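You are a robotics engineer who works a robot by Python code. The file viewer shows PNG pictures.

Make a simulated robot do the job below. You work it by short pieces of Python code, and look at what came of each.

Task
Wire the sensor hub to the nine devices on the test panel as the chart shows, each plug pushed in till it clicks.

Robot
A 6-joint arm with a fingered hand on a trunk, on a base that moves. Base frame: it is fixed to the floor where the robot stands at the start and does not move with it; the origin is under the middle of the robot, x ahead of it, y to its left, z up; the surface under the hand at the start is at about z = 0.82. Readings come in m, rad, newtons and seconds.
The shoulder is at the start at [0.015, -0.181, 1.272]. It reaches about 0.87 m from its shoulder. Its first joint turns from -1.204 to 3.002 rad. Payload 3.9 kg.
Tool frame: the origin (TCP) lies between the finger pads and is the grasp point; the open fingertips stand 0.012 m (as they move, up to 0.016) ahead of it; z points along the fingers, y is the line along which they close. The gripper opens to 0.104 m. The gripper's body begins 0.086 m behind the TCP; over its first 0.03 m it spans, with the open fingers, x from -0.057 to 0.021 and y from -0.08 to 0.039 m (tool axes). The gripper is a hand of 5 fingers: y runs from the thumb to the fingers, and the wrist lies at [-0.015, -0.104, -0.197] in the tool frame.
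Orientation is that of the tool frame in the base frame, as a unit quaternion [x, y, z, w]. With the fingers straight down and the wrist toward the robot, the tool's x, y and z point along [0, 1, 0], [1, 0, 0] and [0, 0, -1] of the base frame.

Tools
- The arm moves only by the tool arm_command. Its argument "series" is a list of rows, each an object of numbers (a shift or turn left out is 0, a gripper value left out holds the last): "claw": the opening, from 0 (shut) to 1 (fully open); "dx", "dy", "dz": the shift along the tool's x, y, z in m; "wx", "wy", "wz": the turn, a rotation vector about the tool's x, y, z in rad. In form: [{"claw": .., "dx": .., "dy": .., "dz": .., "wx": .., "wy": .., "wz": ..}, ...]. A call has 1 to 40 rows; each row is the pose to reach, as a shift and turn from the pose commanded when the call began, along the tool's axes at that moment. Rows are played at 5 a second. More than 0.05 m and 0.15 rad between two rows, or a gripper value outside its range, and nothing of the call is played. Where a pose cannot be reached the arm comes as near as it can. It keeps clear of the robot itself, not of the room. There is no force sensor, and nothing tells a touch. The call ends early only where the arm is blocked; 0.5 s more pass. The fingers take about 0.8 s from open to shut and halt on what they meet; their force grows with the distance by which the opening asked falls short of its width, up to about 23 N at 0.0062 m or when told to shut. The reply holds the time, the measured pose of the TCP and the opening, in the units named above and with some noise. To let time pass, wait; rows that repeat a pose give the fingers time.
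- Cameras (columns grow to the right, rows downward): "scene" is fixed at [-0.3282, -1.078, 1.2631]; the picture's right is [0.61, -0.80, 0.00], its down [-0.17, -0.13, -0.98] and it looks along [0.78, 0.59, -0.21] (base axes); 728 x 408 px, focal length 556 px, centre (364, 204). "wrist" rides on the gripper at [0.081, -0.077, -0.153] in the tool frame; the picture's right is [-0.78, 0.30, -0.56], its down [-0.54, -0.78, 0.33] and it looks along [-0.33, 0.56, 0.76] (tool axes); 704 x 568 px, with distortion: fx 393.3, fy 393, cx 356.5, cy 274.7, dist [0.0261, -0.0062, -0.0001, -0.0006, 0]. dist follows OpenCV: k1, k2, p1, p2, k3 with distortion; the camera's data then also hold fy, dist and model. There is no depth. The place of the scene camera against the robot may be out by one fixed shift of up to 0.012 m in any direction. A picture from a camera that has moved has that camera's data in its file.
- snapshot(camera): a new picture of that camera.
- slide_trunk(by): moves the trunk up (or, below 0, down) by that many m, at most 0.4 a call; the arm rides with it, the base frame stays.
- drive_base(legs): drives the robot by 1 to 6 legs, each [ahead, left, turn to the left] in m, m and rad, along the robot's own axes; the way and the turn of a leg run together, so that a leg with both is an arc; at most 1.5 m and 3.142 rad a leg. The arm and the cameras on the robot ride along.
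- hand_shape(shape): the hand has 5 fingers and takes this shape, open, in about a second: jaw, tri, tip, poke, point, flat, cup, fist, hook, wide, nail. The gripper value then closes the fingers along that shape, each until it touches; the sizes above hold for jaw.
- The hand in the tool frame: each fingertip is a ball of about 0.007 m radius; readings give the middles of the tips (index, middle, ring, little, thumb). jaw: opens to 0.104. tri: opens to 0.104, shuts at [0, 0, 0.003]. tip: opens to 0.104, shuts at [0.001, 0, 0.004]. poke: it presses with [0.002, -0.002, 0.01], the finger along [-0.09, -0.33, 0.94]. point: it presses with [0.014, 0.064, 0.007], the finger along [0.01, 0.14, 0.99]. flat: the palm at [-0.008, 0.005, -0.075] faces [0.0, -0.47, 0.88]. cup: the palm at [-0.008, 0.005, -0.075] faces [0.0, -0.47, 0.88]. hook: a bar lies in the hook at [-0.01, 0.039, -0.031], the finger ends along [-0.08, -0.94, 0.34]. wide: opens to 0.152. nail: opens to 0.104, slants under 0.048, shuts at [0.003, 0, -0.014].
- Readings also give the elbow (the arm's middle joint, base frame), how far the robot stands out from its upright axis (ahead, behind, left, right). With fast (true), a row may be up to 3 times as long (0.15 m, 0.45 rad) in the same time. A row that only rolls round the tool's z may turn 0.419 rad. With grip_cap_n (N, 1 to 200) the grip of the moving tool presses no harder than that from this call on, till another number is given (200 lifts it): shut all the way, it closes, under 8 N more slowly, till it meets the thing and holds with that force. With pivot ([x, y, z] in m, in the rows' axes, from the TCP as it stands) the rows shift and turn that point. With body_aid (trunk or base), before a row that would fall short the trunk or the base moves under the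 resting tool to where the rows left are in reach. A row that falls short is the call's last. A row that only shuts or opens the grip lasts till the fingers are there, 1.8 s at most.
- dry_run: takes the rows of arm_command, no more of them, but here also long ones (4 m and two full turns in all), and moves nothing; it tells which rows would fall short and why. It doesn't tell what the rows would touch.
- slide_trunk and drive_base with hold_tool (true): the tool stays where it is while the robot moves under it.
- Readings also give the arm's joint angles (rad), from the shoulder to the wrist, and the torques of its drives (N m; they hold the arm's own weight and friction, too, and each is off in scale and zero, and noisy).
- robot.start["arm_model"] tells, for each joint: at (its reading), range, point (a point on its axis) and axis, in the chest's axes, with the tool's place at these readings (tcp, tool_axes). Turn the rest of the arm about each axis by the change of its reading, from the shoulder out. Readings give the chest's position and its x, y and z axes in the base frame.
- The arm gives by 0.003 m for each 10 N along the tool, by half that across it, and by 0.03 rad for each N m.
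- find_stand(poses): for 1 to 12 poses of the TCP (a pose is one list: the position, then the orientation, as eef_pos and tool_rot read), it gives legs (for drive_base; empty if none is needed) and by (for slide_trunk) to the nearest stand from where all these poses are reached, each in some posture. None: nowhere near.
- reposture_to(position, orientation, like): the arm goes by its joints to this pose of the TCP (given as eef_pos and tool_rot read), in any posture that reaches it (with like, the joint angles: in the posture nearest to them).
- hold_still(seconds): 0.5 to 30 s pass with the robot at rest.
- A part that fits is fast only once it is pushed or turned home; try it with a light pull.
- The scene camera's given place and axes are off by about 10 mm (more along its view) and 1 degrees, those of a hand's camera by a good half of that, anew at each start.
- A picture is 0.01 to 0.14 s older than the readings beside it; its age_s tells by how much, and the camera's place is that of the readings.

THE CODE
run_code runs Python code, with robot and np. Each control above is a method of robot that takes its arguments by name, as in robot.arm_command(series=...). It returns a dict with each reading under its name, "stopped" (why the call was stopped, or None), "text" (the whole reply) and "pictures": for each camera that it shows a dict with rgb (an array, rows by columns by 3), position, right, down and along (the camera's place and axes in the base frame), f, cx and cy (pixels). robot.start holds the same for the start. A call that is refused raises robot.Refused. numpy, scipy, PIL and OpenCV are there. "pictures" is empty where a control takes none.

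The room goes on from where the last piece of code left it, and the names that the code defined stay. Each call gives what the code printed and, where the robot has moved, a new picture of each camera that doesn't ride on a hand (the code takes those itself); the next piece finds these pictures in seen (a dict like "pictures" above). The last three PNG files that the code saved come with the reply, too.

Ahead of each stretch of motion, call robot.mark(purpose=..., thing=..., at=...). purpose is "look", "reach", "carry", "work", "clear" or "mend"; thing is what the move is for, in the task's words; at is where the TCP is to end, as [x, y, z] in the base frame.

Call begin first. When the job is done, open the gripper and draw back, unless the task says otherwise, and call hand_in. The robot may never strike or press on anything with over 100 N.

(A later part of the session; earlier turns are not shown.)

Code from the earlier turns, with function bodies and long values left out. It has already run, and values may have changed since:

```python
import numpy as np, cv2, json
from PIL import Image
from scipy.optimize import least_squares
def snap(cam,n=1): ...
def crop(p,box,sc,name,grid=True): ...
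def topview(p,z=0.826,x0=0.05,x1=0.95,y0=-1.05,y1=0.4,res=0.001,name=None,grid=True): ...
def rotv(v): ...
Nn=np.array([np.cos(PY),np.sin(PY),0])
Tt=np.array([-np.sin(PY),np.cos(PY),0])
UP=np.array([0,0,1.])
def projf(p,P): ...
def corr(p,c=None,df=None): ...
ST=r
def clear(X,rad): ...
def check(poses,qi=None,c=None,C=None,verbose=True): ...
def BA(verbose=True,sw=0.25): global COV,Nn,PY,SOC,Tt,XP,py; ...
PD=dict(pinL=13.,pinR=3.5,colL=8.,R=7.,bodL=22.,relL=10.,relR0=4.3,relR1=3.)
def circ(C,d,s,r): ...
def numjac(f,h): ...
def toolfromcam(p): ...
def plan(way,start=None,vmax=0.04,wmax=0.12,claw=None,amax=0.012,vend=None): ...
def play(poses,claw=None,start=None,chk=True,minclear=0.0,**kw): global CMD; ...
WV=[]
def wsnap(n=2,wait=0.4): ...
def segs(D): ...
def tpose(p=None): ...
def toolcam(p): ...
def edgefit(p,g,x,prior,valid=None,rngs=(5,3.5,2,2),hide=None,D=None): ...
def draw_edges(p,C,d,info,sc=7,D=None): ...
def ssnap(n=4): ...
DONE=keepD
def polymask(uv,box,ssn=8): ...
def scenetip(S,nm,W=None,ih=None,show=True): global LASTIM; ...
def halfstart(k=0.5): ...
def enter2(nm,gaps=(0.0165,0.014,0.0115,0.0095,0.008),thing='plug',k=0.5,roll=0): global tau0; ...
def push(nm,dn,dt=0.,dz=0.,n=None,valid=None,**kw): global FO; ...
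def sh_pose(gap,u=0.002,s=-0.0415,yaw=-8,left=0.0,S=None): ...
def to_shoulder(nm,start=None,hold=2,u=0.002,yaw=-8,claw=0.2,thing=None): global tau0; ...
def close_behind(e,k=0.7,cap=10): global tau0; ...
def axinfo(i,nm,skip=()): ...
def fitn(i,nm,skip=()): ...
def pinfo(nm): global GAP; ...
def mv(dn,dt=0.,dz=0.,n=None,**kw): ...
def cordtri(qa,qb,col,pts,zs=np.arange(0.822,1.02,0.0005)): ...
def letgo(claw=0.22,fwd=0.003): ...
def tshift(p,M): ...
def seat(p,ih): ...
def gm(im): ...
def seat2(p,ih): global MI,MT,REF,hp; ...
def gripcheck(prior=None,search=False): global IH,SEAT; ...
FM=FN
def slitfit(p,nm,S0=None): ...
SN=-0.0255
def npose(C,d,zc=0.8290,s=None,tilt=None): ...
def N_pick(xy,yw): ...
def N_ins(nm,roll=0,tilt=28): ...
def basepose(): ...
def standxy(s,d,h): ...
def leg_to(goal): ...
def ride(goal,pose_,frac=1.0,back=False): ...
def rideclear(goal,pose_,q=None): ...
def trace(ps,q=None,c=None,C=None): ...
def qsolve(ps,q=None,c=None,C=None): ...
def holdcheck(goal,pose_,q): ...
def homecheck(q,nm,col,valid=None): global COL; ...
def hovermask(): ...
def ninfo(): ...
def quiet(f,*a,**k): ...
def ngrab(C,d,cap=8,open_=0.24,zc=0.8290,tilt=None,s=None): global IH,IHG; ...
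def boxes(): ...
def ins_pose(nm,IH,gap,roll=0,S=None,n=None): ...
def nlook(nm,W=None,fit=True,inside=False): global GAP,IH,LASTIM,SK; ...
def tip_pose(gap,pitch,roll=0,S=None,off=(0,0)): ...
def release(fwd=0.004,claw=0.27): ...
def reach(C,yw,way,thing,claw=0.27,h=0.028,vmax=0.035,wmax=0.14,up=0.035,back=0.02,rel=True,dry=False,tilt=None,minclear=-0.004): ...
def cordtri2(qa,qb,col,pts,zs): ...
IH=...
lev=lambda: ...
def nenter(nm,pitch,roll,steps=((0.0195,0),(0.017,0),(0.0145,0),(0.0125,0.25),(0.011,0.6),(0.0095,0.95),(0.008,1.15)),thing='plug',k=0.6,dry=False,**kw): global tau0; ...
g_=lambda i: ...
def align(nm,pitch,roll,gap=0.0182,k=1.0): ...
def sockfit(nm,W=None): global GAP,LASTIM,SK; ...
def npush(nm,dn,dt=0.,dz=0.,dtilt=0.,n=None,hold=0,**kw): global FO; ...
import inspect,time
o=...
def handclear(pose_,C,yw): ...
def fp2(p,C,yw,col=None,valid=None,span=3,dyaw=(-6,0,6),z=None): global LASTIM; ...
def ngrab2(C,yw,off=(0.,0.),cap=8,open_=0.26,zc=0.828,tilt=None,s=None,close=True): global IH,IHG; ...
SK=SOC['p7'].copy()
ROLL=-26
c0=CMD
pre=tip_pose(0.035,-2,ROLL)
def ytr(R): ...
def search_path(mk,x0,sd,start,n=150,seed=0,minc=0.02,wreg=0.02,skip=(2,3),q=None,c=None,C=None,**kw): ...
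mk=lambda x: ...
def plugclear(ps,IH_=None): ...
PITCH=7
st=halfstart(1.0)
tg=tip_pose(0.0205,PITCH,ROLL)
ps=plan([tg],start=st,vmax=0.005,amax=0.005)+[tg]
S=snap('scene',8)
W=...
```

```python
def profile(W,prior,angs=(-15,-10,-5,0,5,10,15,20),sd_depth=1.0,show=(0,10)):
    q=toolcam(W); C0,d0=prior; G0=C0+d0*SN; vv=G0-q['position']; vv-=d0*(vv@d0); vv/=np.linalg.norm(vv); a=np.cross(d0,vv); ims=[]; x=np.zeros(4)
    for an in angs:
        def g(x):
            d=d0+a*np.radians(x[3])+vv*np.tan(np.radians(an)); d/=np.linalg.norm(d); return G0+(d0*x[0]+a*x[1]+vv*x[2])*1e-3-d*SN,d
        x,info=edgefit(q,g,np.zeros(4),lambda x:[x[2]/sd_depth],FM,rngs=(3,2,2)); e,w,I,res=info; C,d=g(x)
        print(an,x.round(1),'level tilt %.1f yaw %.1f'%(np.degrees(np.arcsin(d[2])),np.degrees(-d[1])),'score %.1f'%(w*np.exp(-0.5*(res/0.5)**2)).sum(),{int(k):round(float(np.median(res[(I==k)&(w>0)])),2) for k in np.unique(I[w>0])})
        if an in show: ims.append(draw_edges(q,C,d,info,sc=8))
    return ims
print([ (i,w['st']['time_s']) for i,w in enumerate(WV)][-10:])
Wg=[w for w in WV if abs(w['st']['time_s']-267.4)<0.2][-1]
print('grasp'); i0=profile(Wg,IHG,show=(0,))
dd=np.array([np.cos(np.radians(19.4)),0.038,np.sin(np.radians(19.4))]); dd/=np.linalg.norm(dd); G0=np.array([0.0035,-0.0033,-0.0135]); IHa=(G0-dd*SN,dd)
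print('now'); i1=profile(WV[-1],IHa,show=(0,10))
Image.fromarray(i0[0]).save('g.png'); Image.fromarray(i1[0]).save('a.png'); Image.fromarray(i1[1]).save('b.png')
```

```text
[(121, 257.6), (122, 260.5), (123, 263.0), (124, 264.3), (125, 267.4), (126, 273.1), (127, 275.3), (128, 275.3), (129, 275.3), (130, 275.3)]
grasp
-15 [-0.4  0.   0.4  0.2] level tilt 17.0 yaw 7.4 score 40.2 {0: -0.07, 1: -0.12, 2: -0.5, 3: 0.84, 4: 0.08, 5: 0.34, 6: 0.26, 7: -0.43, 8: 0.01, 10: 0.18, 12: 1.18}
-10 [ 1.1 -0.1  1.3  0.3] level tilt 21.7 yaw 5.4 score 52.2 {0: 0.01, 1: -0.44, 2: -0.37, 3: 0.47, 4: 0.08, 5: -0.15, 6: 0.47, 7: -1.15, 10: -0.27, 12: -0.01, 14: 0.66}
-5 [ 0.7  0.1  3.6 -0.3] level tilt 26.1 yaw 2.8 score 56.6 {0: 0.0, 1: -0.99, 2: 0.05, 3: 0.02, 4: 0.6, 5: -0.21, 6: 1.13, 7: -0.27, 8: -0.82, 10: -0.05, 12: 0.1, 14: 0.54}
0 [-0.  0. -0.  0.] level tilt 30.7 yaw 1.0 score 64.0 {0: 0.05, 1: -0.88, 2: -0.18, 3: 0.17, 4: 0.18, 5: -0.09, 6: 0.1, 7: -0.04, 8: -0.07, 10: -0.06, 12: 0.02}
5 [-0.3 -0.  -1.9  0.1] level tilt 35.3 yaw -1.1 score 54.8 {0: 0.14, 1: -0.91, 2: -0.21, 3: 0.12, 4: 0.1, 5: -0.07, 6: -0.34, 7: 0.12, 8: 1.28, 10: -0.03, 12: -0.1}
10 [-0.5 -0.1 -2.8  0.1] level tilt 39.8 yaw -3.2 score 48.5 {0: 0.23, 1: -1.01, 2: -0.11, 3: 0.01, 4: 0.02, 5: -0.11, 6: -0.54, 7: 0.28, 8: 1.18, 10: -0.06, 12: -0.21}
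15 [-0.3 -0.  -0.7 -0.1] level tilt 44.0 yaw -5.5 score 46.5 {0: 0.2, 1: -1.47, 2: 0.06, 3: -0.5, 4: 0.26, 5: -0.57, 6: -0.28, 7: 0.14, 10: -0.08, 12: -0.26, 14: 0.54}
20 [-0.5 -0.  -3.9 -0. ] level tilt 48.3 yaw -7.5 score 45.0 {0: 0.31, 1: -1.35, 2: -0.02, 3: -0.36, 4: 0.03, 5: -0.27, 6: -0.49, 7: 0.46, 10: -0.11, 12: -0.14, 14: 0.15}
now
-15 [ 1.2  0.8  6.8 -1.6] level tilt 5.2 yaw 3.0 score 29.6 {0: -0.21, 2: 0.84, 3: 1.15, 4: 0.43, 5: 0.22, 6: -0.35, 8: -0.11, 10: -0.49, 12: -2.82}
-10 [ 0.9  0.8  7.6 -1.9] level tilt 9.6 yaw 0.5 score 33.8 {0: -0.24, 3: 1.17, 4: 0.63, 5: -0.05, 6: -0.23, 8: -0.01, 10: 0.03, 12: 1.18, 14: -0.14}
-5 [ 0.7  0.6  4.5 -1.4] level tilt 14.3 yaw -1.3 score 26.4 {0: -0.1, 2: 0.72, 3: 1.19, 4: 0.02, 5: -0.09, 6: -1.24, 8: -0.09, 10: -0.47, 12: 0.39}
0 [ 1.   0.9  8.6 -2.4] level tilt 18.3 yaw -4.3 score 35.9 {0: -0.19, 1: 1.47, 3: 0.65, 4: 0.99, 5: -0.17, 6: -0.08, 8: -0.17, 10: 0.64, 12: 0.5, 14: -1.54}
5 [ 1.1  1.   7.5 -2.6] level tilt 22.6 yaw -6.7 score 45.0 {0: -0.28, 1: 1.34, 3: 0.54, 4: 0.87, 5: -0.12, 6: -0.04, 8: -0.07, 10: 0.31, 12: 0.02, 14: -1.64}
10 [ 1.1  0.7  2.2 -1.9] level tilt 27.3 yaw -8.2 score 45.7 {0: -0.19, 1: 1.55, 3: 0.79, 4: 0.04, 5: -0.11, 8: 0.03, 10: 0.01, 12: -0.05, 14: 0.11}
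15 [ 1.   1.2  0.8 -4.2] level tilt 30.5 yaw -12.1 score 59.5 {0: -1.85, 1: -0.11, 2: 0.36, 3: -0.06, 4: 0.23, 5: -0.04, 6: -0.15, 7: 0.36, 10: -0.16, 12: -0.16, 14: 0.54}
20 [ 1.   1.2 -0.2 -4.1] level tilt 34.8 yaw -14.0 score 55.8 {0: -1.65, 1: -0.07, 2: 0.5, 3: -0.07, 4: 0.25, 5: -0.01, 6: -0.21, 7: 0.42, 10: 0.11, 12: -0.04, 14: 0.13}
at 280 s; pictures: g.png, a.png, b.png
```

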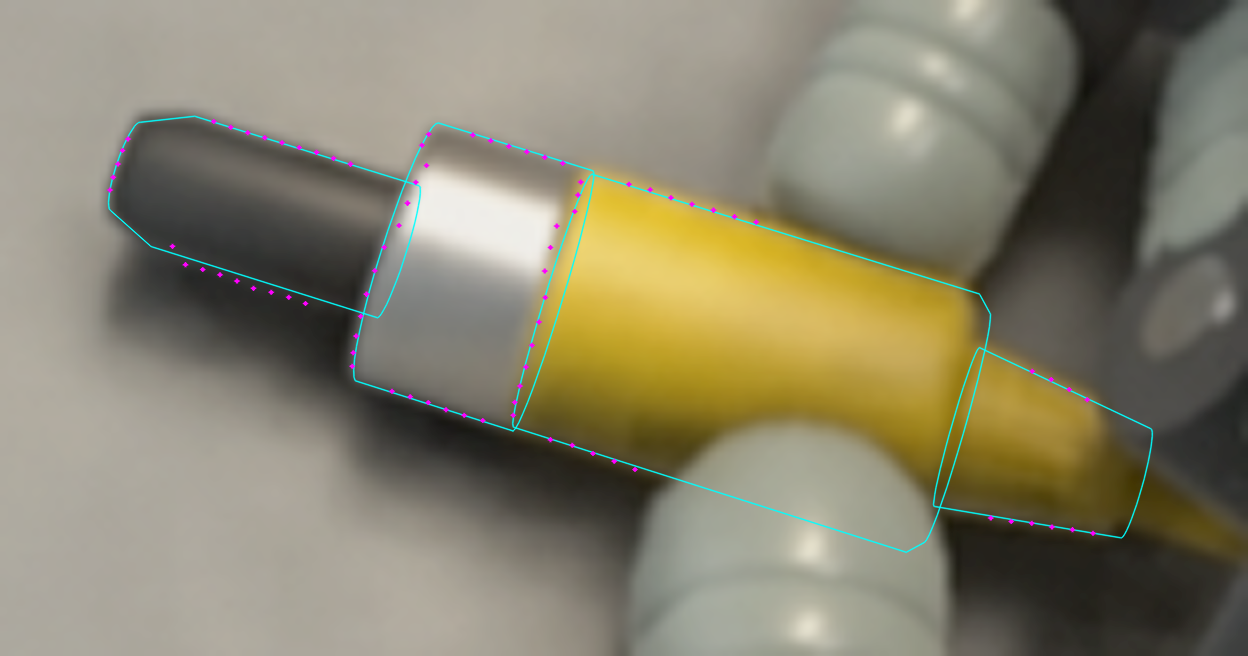

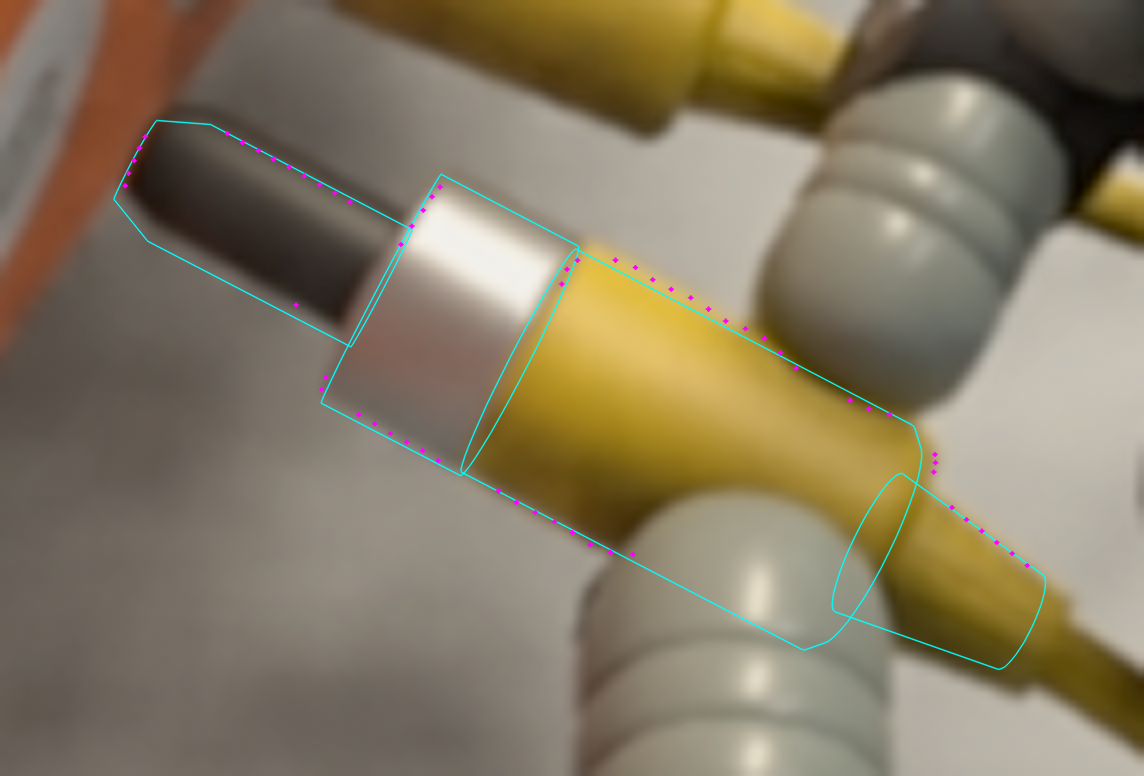

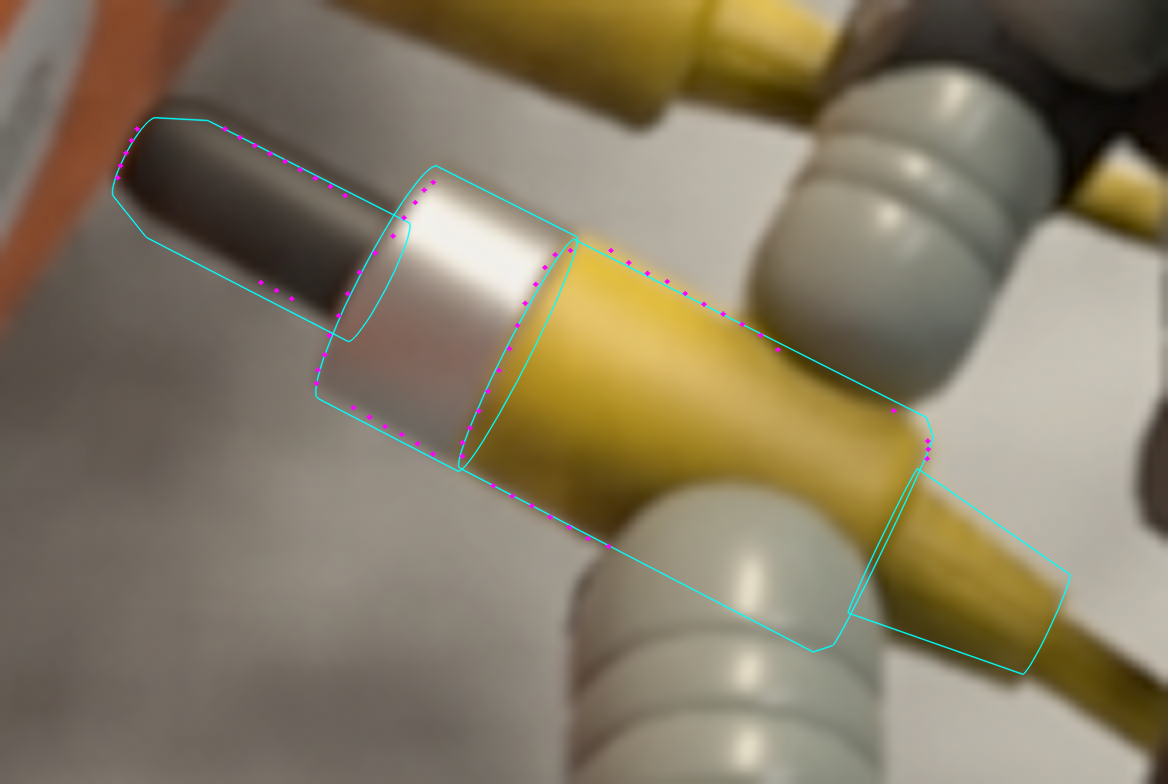

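```python
W=wsnap(n=10,wait=0.1)
i1=profile(W,IH,angs=(-12,-9,-6,-3,0,3,6,9),show=(0,),sd_depth=0.4)
Image.fromarray(i1[0]).save('a.png')
S=snap('scene',12); qs=corr(S); P,R=tpose()
box=np.array((380,250,410,272)); im=crop(S,tuple(box),30,None); im=(255*(im/255.)**0.6).astype(np.uint8); im0=im.copy()
px=lambda X:np.round((projf(qs,X)-box[:2]+.5)*30*4).astype(np.int32)
for nm in ('p7','p8'):
    for r_ in (11.25,4.3): cv2.polylines(im,[px(circ(SOC[nm],Nn,0,r_))],True,(255,255,0),1,cv2.LINE_AA,2)
for I,cl in ((IH,(0,255,255)),(IHa,(255,0,255))):
    C=P+R@I[0]; d=R@I[1]
    for sg in segs(PD)[:2]:
        pts=px(np.concatenate([circ(C,d,a,r) for a,r in sg[1]])); cv2.polylines(im,[cv2.convexHull(pts)],True,cl,1,cv2.LINE_AA,2)
Image.fromarray(np.vstack([im0,im])).save('s.png')
```

```text
-12 [ 1.  -0.1  0.1  0.1] level tilt 15.1 yaw -4.5 score 59.1 {0: -0.2, 1: 0.15, 2: -0.33, 3: 0.26, 4: -0.19, 5: -0.07, 6: 0.31, 10: -0.08, 12: 0.4, 14: -0.27}
-9 [ 0.7 -0.1  0.2  0.1] level tilt 17.7 yaw -5.9 score 62.2 {0: -0.18, 1: 0.13, 2: -0.17, 3: 0.2, 4: -0.14, 5: -0.12, 6: 0.26, 10: -0.43, 12: 0.35, 14: 0.04}
-6 [ 0.5 -0.   0.1  0.1] level tilt 20.4 yaw -7.2 score 65.9 {0: 0.0, 1: 0.0, 2: -0.1, 3: 0.14, 4: -0.06, 5: -0.11, 6: 0.26, 7: -0.46, 10: -0.61, 12: 0.06, 14: 0.15}
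-3 [ 0.2  0.   1.  -0. ] level tilt 22.9 yaw -8.6 score 68.4 {0: 0.09, 1: -0.14, 2: 0.13, 3: -0.02, 4: 0.12, 5: -0.23, 6: 0.14, 7: -0.22, 8: -0.68, 10: -0.13, 12: 0.15, 14: 0.3}
0 [-0.  0. -0. -0.] level tilt 25.6 yaw -9.8 score 71.9 {0: 0.17, 1: -0.09, 2: 0.09, 3: -0.04, 4: 0.04, 5: -0.19, 6: 0.07, 7: 0.0, 8: 0.01, 10: -0.01, 12: -0.09, 14: 0.59}
3 [-0.1  0.1 -0.4 -0.1] level tilt 28.1 yaw -11.1 score 65.8 {0: 0.24, 1: -0.21, 2: 0.24, 3: -0.08, 4: 0.03, 5: -0.12, 6: -0.03, 7: 0.31, 8: 0.99, 10: -0.02, 12: -0.29, 14: 0.46}
6 [-0.3  0.1 -0.2 -0.1] level tilt 30.7 yaw -12.3 score 62.0 {0: 0.37, 1: -0.24, 2: 0.33, 3: -0.18, 4: 0.26, 5: -0.12, 6: -0.08, 7: 0.43, 10: 0.26, 12: -0.1, 14: 0.31}
9 [-0.4  0.1 -0.2  0.1] level tilt 33.3 yaw -13.4 score 55.0 {0: 0.62, 1: -0.1, 2: 0.54, 3: -0.11, 4: 0.34, 5: -0.11, 6: -0.13, 7: 0.39, 10: 0.38, 12: 0.05, 14: -0.02}
at 280 s; pictures: a.png, s.png
```

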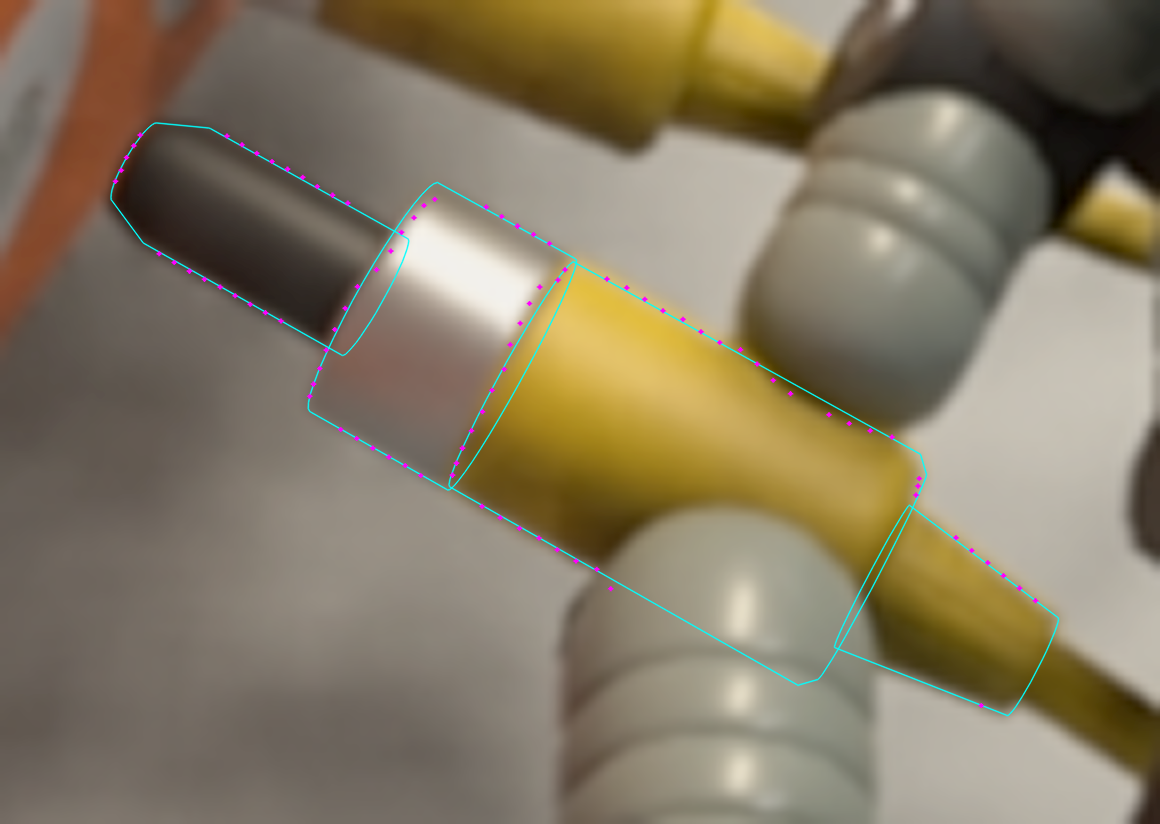

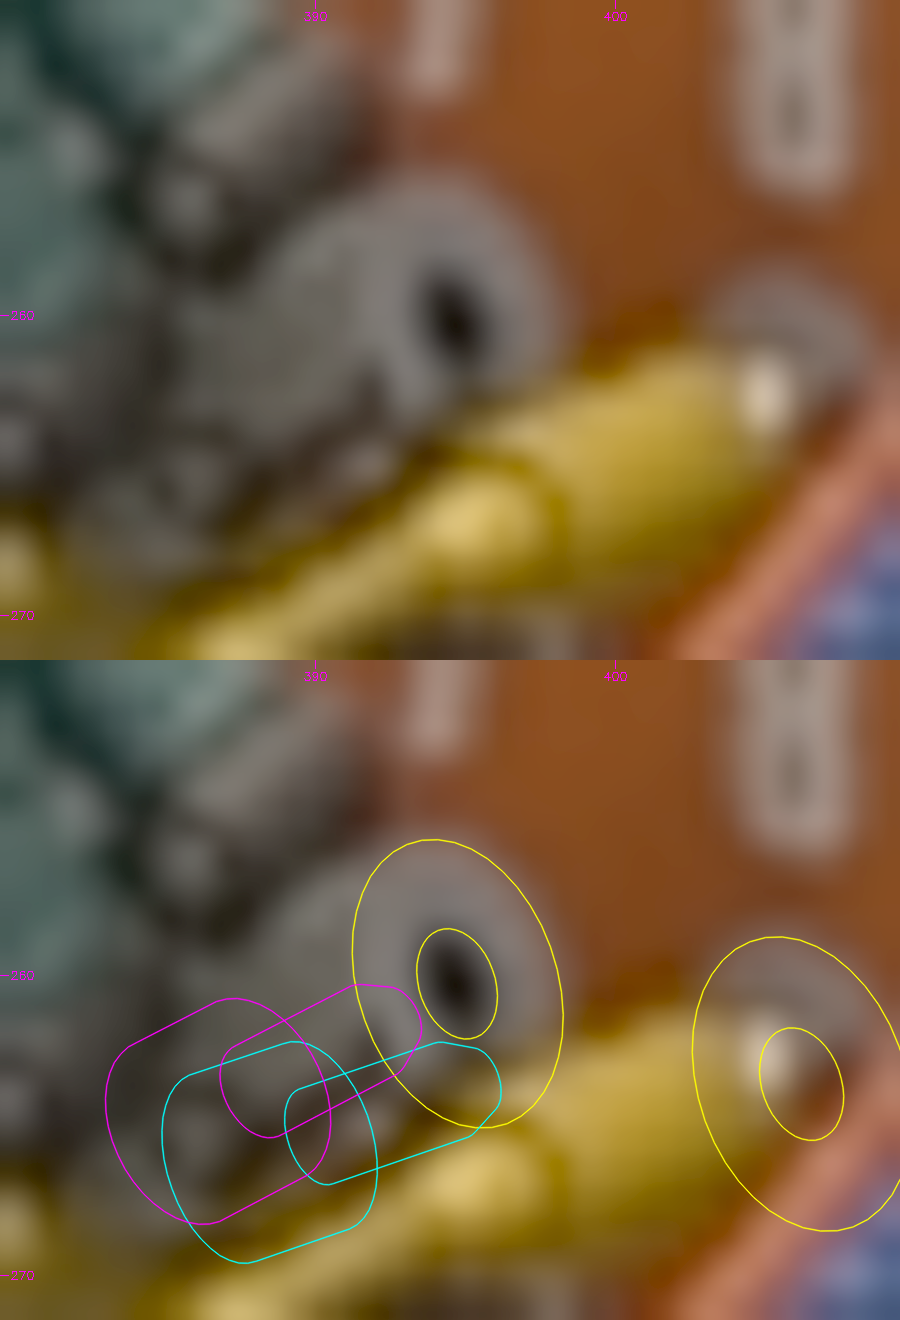

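```python
YAWP=0.
def tip_pose(gap,pitch,roll=0,S=None,off=(0,0),yaw=None):
    """tool pose with the pin's tip on the socket axis; nose up (hand's up) by pitch, nose left (about the hand's up) by yaw"""
    S=SK if S is None else S; yaw=YAWP if yaw is None else yaw; R=ins_pose(None,IH,0,roll,S=S)[1]; un=np.array([IH[1][2],0,-IH[1][0]]); un/=np.linalg.norm(un)
    R=R@rotv(np.array([0,np.radians(pitch),0])+un*np.radians(yaw))
    return S+Nn*(0.016-gap)+Tt*off[0]+UP*off[1]-R@(IH[0]+IH[1]*0.016),R
print(IH, ytr(tpose()[1]))
for pitch,yw_ in ((1,-4),(1,0),(2,-5)):
    tg=tip_pose(0.0205,pitch,ROLL,yaw=yw_); print(pitch,yw_,ytr(tg[1]).round(1),((tg[0]-tpose()[0])*1e3).round(1),check([tg],verbose=False)['clear'],check([tip_pose(0.0,pitch,ROLL,yaw=yw_)],verbose=False)['clear'])
PITCH=1; YAWP=-4
st=halfstart(1.0); tg=tip_pose(0.0205,PITCH,ROLL); ps=plan([tg],start=st,vmax=0.005,amax=0.005,wmax=0.04)+[tg]
quiet(play,ps,start=st,minclear=-0.003); W=wsnap(n=6,wait=0.3); nlook('p7'); i1=LASTIM
def sceneover(nm,I=None,half=(15,11),sc=26,n=10):
    S=snap('scene',n); qs=corr(S); P,R=tpose(); I=IH if I is None else I; c=np.round(projf(qs,SOC[nm])).astype(int)
    box=np.r_[c-half,c+half]; im=crop(S,tuple(box),sc,None); im=(255*(im/255.)**0.6).astype(np.uint8); im0=im.copy()
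    px=lambda X:np.round((projf(qs,X)-box[:2]+.5)*sc*4).astype(np.int32)
    for r_ in (11.25,4.3): cv2.polylines(im,[px(circ(SOC[nm],Nn,0,r_))],True,(255,255,0),1,cv2.LINE_AA,2)
    C=P+R@I[0]+SOC[nm]-SK; d=R@I[1]
    for sg in segs(PD)[:2]: cv2.polylines(im,[cv2.convexHull(px(np.concatenate([circ(C,d,a,r) for a,r in sg[1]])))],True,(0,255,255),1,cv2.LINE_AA,2)
    return np.hstack([im0,im])
Image.fromarray(i1).save('a.png'); Image.fromarray(sceneover('p7')).save('s.png')
```

```text
(array([ 0.0266,  0.0008, -0.0003]), array([0.8857, 0.1707, 0.4317])) [ -7.9089  25.2638 -25.8605]
1 -4 [ -4.   24.1 -25.9] [1.9 6.6 4.4] (0.01, 'boot p8', 9, 0) (0.005, 'plug p8', 9, 0)
1 0 [  0.5  22.2 -25.6] [1.6 4.1 5.7] (0.01, 'boot p8', 9, 0) (0.006, 'plug p8', 9, 0)
2 -5 [ -5.1  25.6 -25.8] [2.2 6.9 3.5] (0.009, 'boot p8', 9, 0) (0.004, 'plug p8', 9, 0)
t 281.1 plug z 0.8670 tips above plug 2.7 2.8 tips s -25.2 y plug -3.2 tips 8.9 -14.2 level at tilt 26.9 yaw -6.9 reading 5.7
rings ['p6', 'p7'] score 69 socket - model [-0.3  0.2 -0.9]
collar (n,t,z) mm [-21.53   1.06  -2.56] tip [-5.53  0.85 -2.47] yaw,pitch deg [-0.76  0.32]
at 281 s; pictures: scene, a.png, s.png
```

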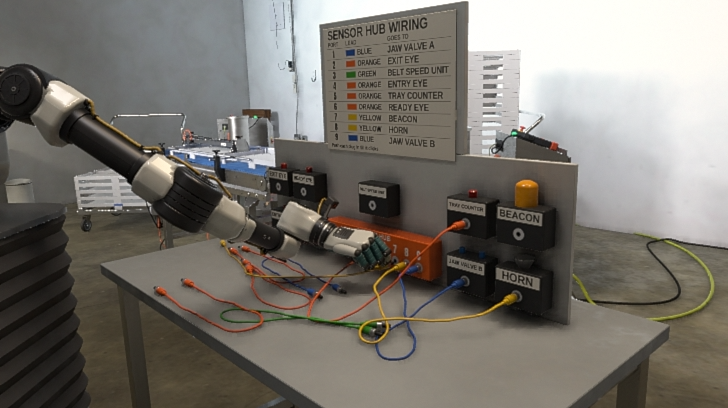

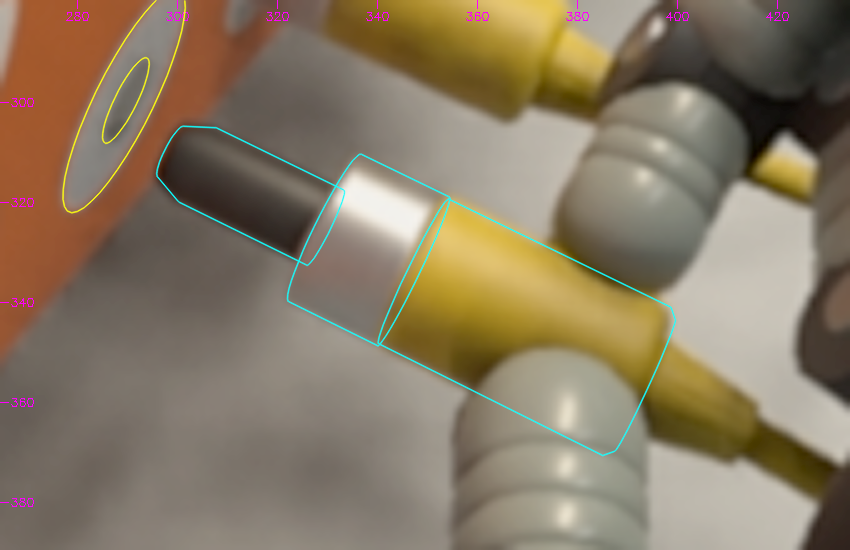

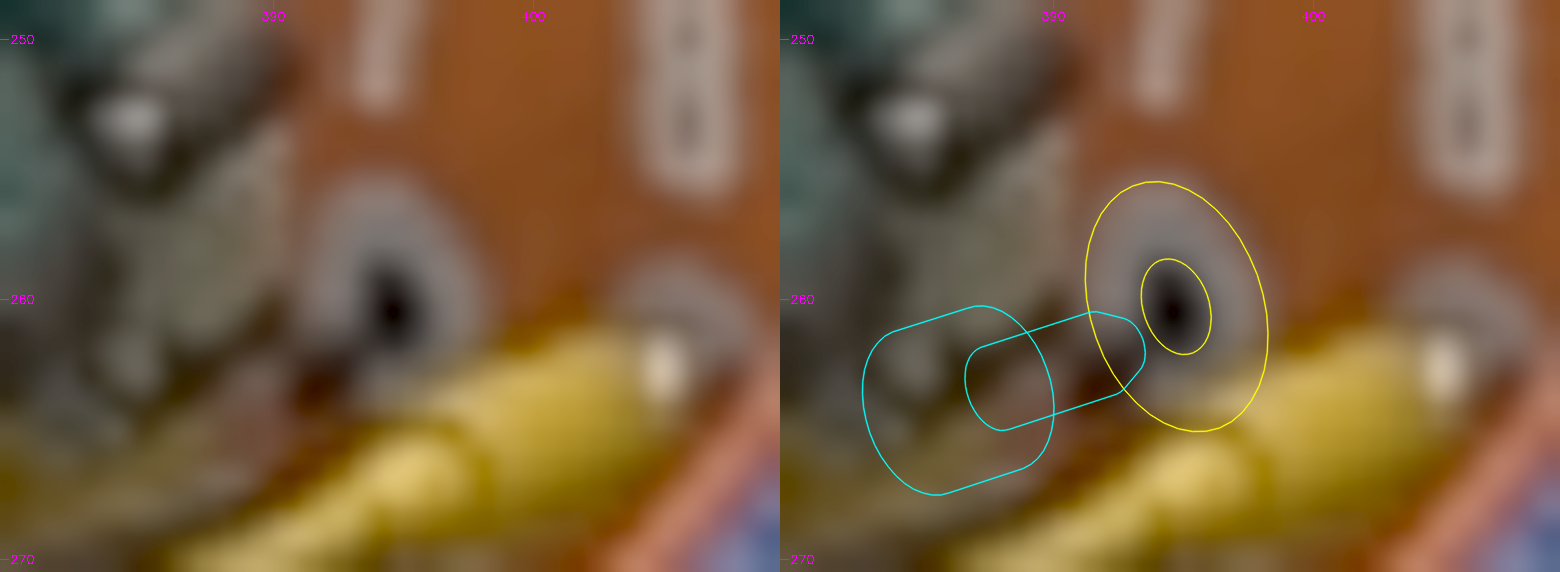

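```python
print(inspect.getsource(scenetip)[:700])
o=scenetip('p7'); print(o); Image.fromarray(LASTIM).save('a.png')
i1=profile(W,IH,angs=(-6,-3,0,3,6),show=(0,),sd_depth=2); Image.fromarray(i1[0]).save('b.png')
```

```text
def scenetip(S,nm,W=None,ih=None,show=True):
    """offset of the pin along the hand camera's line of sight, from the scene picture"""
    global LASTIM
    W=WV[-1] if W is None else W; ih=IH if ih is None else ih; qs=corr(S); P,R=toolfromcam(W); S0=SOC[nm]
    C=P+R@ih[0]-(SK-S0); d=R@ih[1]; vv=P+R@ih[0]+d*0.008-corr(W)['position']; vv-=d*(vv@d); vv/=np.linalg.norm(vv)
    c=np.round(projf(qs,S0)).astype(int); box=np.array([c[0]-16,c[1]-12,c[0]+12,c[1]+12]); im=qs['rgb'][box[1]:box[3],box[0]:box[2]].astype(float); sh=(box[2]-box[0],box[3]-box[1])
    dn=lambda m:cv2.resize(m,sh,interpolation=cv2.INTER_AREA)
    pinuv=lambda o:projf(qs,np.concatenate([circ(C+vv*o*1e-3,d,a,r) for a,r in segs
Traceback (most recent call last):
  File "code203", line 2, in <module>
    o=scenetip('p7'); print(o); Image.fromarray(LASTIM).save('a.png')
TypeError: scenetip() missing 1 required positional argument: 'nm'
at 281 s; pictures: none, as the robot has not moved
```

```python
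S=snap('scene',12); o=scenetip(S,'p7'); print(o); Image.fromarray(LASTIM).save('a.png')
i1=profile(W,IH,angs=(-6,-3,0,3,6),show=(0,),sd_depth=2); Image.fromarray(i1[0]).save('b.png')
```

```text
scene: ring px [-0.14  0.09] pin farther from hand cam by 2.68 +- 0.80 mm, blur 0.79 rms 21.4 -> tip (n,t,z) [-5.55 -1.23 -4.16]
(array([-0.0004, -0.002 , -0.0017]), np.float64(0.7954299611863404))
-6 [ 0.6 -0.   0.3 -0. ] level tilt 21.6 yaw -4.4 score 62.2 {0: -0.07, 1: 0.04, 3: 0.08, 4: 0.1, 5: -0.2, 6: 0.11, 7: -0.23, 10: -0.51, 12: 0.23, 14: 0.18}
-3 [ 0.3 -0.   1.7  0.1] level tilt 24.3 yaw -5.6 score 63.8 {0: 0.09, 1: -0.02, 3: -0.09, 4: 0.22, 5: -0.41, 6: 0.22, 7: -0.22, 8: -0.48, 10: 0.13, 12: 0.16, 14: 0.23}
0 [0.  0.  0.1 0. ] level tilt 26.9 yaw -6.9 score 67.5 {0: 0.14, 1: -0.04, 3: -0.07, 4: 0.15, 5: -0.25, 6: 0.03, 7: 0.14, 8: -0.0, 10: 0.01, 12: -0.09, 14: 0.71}
3 [-0.2  0.  -1.4 -0.1] level tilt 29.5 yaw -8.3 score 63.3 {0: 0.08, 1: -0.07, 3: 0.02, 4: 0.12, 5: -0.12, 6: -0.22, 7: 0.49, 8: 0.66, 10: -0.17, 12: -0.29, 14: 1.01}
6 [-0.3  0.1 -0.2 -0. ] level tilt 32.1 yaw -9.4 score 58.6 {0: 0.39, 1: -0.1, 3: -0.16, 4: 0.38, 5: -0.21, 6: -0.21, 7: 0.48, 10: 0.11, 12: -0.07, 14: 0.54}
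at 281 s; pictures: a.png, b.png
```

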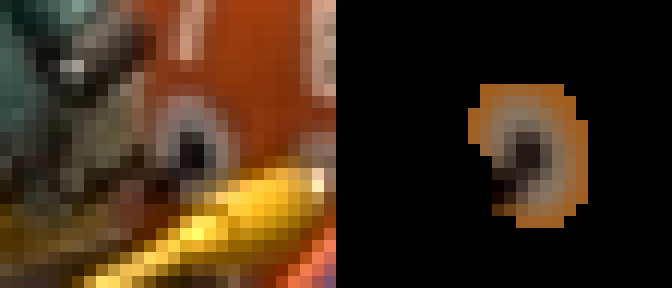

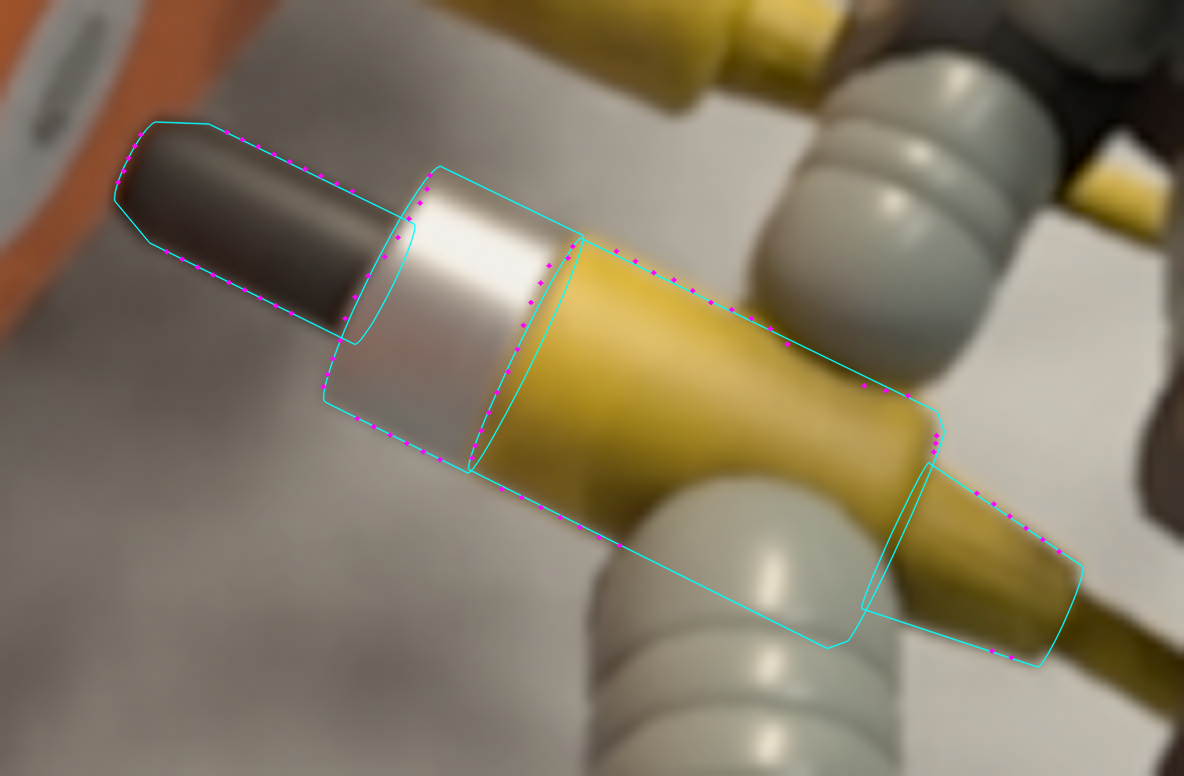

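```python
def scenetip(S,nm,W=None,ih=None,show=True,excl=None):
    """offset of the pin along the hand camera's line of sight, from the scene picture"""
    global LASTIM
    W=WV[-1] if W is None else W; ih=IH if ih is None else ih; qs=corr(S); P,R=toolfromcam(W); S0=SOC[nm]
    C=P+R@ih[0]-(SK-S0); d=R@ih[1]; vv=P+R@ih[0]+d*0.008-corr(W)['position']; vv-=d*(vv@d); vv/=np.linalg.norm(vv)
    c=np.round(projf(qs,S0)).astype(int); box=np.array([c[0]-16,c[1]-12,c[0]+12,c[1]+12]); im=qs['rgb'][box[1]:box[3],box[0]:box[2]].astype(float); sh=(box[2]-box[0],box[3]-box[1])
    dn=lambda m:cv2.resize(m,sh,interpolation=cv2.INTER_AREA)
    pinuv=lambda o:projf(qs,np.concatenate([circ(C+vv*o*1e-3,d,a,r) for a,r in segs(PD)[0][1]]))
    ring=projf(qs,circ(S0,Nn,0,11.25)); hole=projf(qs,circ(S0,Nn,0,4.3)); col=projf(qs,np.concatenate([circ(C,d,a,r+1.0) for a,r in [(0,7.4),(-35,9)]]))
    msk=(cv2.dilate(dn(np.maximum(polymask(ring,box),polymask(pinuv(0),box))),np.ones((3,3)))>0.2)&(cv2.dilate(dn(polymask(col,box)),np.ones((2,2)))<0.3)
    for k in DONE:
        if np.linalg.norm(SOC[k]-S0)<0.08: msk&=dn(polymask(projf(qs,np.concatenate([circ(SOC[k],Nn,a,r) for a,r in [(0,9.5),(-32,9.5),(-60,6)]])),box))<0.15
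    if excl is not None: msk&=~excl(im)
    def model(x):
        a=polymask(pinuv(x[2])+x[:2],box); r_=polymask(ring+x[:2],box); h=polymask(hole+x[:2],box)
        L=[(1-r_)*(1-a),(r_-h)*(1-a),np.maximum(h,a)]; A=np.stack([dn(cv2.GaussianBlur(l,(0,0),8*abs(x[3]))) for l in L],-1)
        co=np.linalg.lstsq(A[msk],im[msk],rcond=None)[0]; return A@co
    f=lambda x:(model(x)-im)[msk].ravel()
    so=min([least_squares(f,[0,0,o,0.6],jac=numjac(f,np.array([.15,.15,.4,.1])),max_nfev=15) for o in (-2,2)],key=lambda s:s.cost); x=so.x
    sd=np.sqrt(np.diag(np.linalg.inv(so.jac.T@so.jac))*3*so.cost*2/len(so.fun))
    print('scene: ring px',x[:2].round(2),'pin farther from hand cam by %.2f +- %.2f mm, blur %.2f rms %.1f'%(x[2],sd[2],x[3],np.sqrt(2*so.cost/len(so.fun))),'-> tip (n,t,z)',(np.array([Nn,Tt,UP])@(C+d*0.016+vv*x[2]*1e-3-S0)*1e3).round(2))
    up=lambda z:cv2.resize(np.clip(z*1.6,0,255).astype(np.uint8),None,fx=16,fy=16,interpolation=cv2.INTER_NEAREST)
    LASTIM=np.concatenate([up(im),up(im*msk[...,None]),up(model(x)*msk[...,None])],1); return vv*x[2]*1e-3,sd[2]
o=scenetip(S,'p7'); print(o); Image.fromarray(LASTIM).save('a.png')
```

```text
scene: ring px [-0.1   0.15] pin farther from hand cam by 1.54 +- 0.40 mm, blur 0.46 rms 6.5 -> tip (n,t,z) [-5.54 -0.35 -3.44]
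(array([-0.0002, -0.0012, -0.001 ]), np.float64(0.3950798127422512))
at 281 s; pictures: a.png
```

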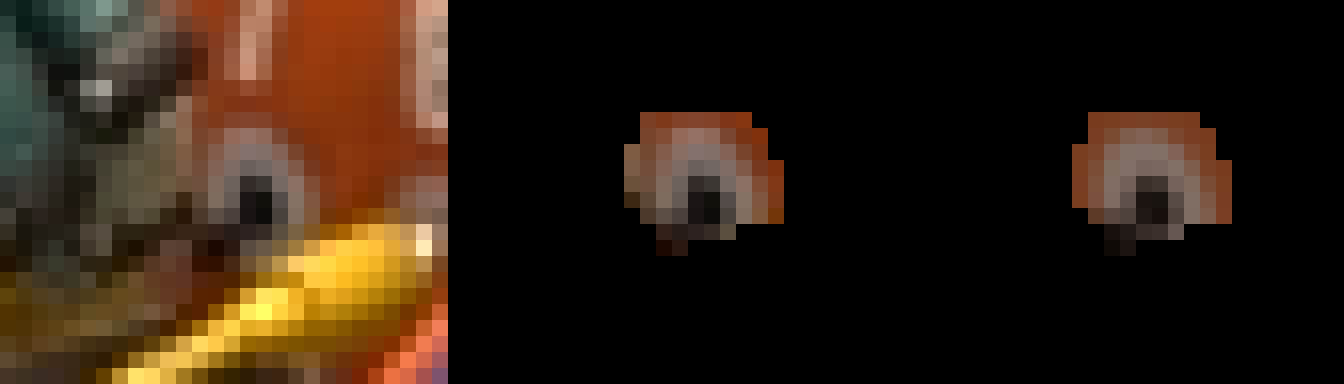

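```python
def tipcorr(v,k=1.0):
    """shift the in-hand estimate so that the tip moves by v (base frame): half shift, half turn about the grip"""
    global IH
    P,R=tpose(); u=R.T@v*k; G_=IH[0]+IH[1]*SN+u*0.3; T_=IH[0]+IH[1]*0.012+u; d=(T_-G_)/np.linalg.norm(T_-G_); IH=(G_-d*SN,d)
tipcorr(o[0],0.85); PITCH=2; YAWP=-2
st=halfstart(1.0); tg=tip_pose(0.0185,PITCH,ROLL); print(((tg[0]-st[0])*1e3).round(1),ytr(tg[1]).round(1))
quiet(play,[tg,tg],start=st,minclear=-0.003); W=wsnap(n=6,wait=0.3); IHk=IH; nlook('p7'); i1=LASTIM
S=snap('scene',10); o=scenetip(S,'p7'); Image.fromarray(LASTIM).save('b.png'); Image.fromarray(i1).save('a.png'); Image.fromarray(sceneover('p7')).save('s.png')
```

```text
[ 3.6 -1.   1.2] [ -4.3  27.7 -25.9]
t 281.8 plug z 0.8698 tips above plug 3.1 3.2 tips s -25.2 y plug -3.0 tips 8.9 -14.2 level at tilt 27.3 yaw -6.9 reading 5.7
rings ['p6', 'p7'] score 63 socket - model [0.4 0.9 0.6]
collar (n,t,z) mm [-18.62   1.6   -0.04] tip [-2.64  1.51  0.79] yaw,pitch deg [-0.29  2.99]
scene: ring px [-0.13  0.05] pin farther from hand cam by 4.96 +- 0.58 mm, blur 0.45 rms 7.9 -> tip (n,t,z) [-2.49 -2.32 -2.34]
at 284 s; pictures: scene, b.png, a.png, s.png
```

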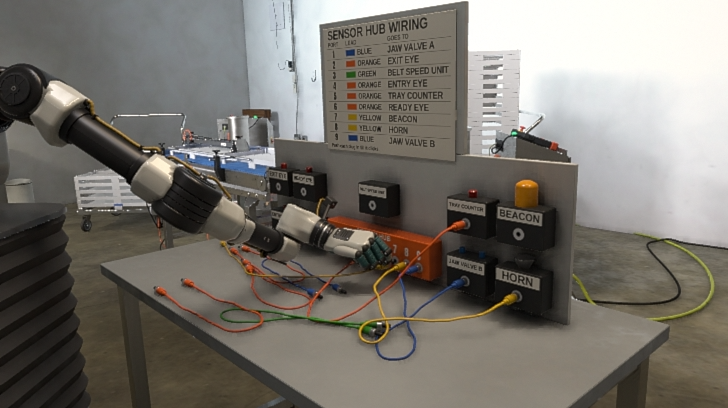

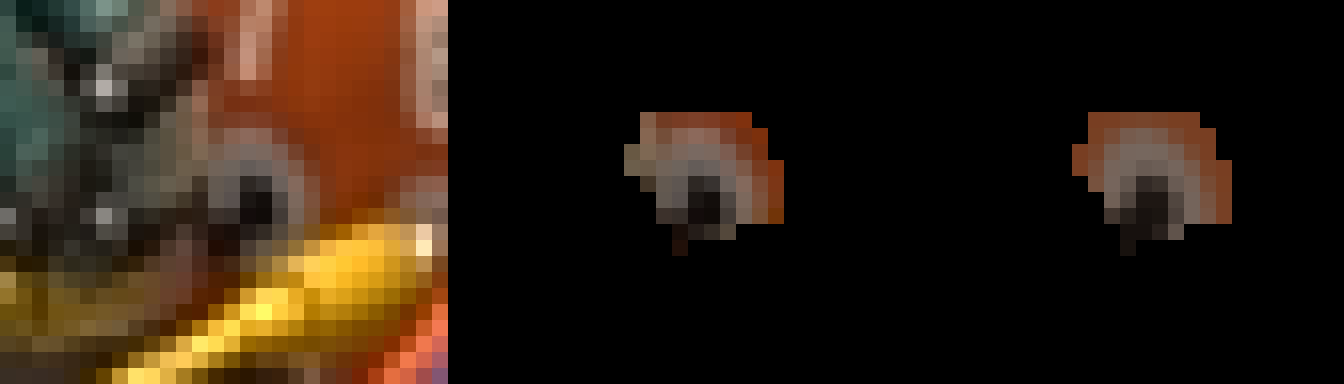

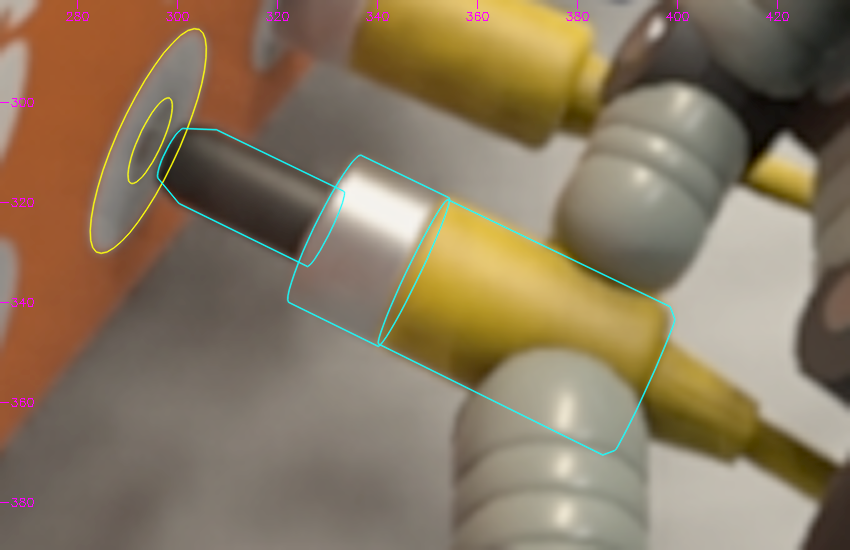

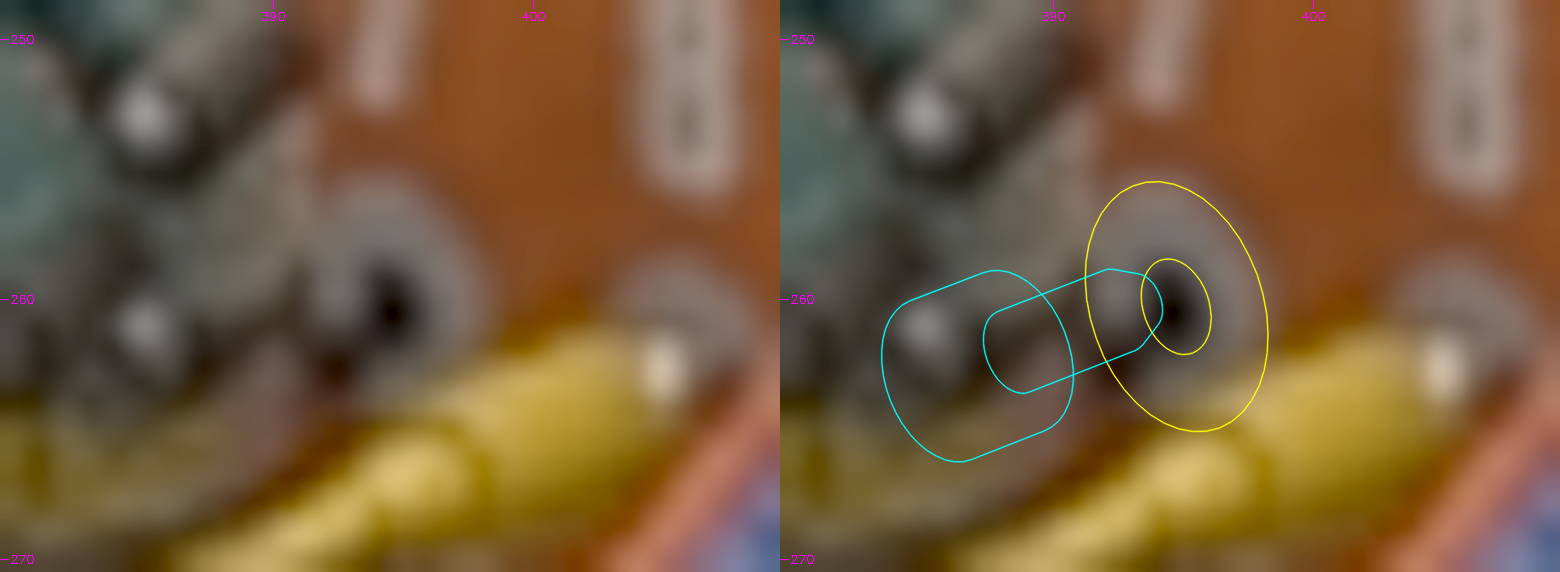

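```python
def sceneover2(nm,offs=(0,2,4),half=(24,8,8,18),sc=20,n=12,S=None):
    S=snap('scene',n) if S is None else S; qs=corr(S); P,R=tpose(); c=np.round(projf(qs,SOC[nm])).astype(int)
    box=np.array([c[0]-half[0],c[1]-half[1],c[0]+half[2],c[1]+half[3]]); im0=crop(S,tuple(box),sc,None); im0=(255*(im0/255.)**0.6).astype(np.uint8); out=[im0]
    px=lambda X:np.round((projf(qs,X)-box[:2]+.5)*sc*4).astype(np.int32)
    C=P+R@IH[0]+SOC[nm]-SK; d=R@IH[1]; vv=P+R@IH[0]-corr(WV[-1])['position']; vv-=d*(vv@d); vv/=np.linalg.norm(vv); f=np.array(ST['fingertips'])
    for o in offs:
        im=im0.copy()
        for r_ in (11.25,4.3): cv2.polylines(im,[px(circ(SOC[nm],Nn,0,r_))],True,(255,255,0),1,cv2.LINE_AA,2)
        for sg in segs(PD): cv2.polylines(im,[cv2.convexHull(px(np.concatenate([circ(C+vv*o*1e-3,d,a,r) for a,r in sg[1]])))],True,(0,255,255),1,cv2.LINE_AA,2)
        X=P+R@f[0]+SOC[nm]-SK+vv*o*1e-3; cv2.circle(im,tuple(px(X[None])[0]),int(4*sc*0.007*556/np.linalg.norm(X-qs['position'])),(255,0,255),1,cv2.LINE_AA,2); out.append(im)
    return np.vstack([np.hstack(out[:2]),np.hstack(out[2:4])])
Image.fromarray(sceneover2('p7')).save('s.png')
```

```text
at 284 s; pictures: s.png
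```

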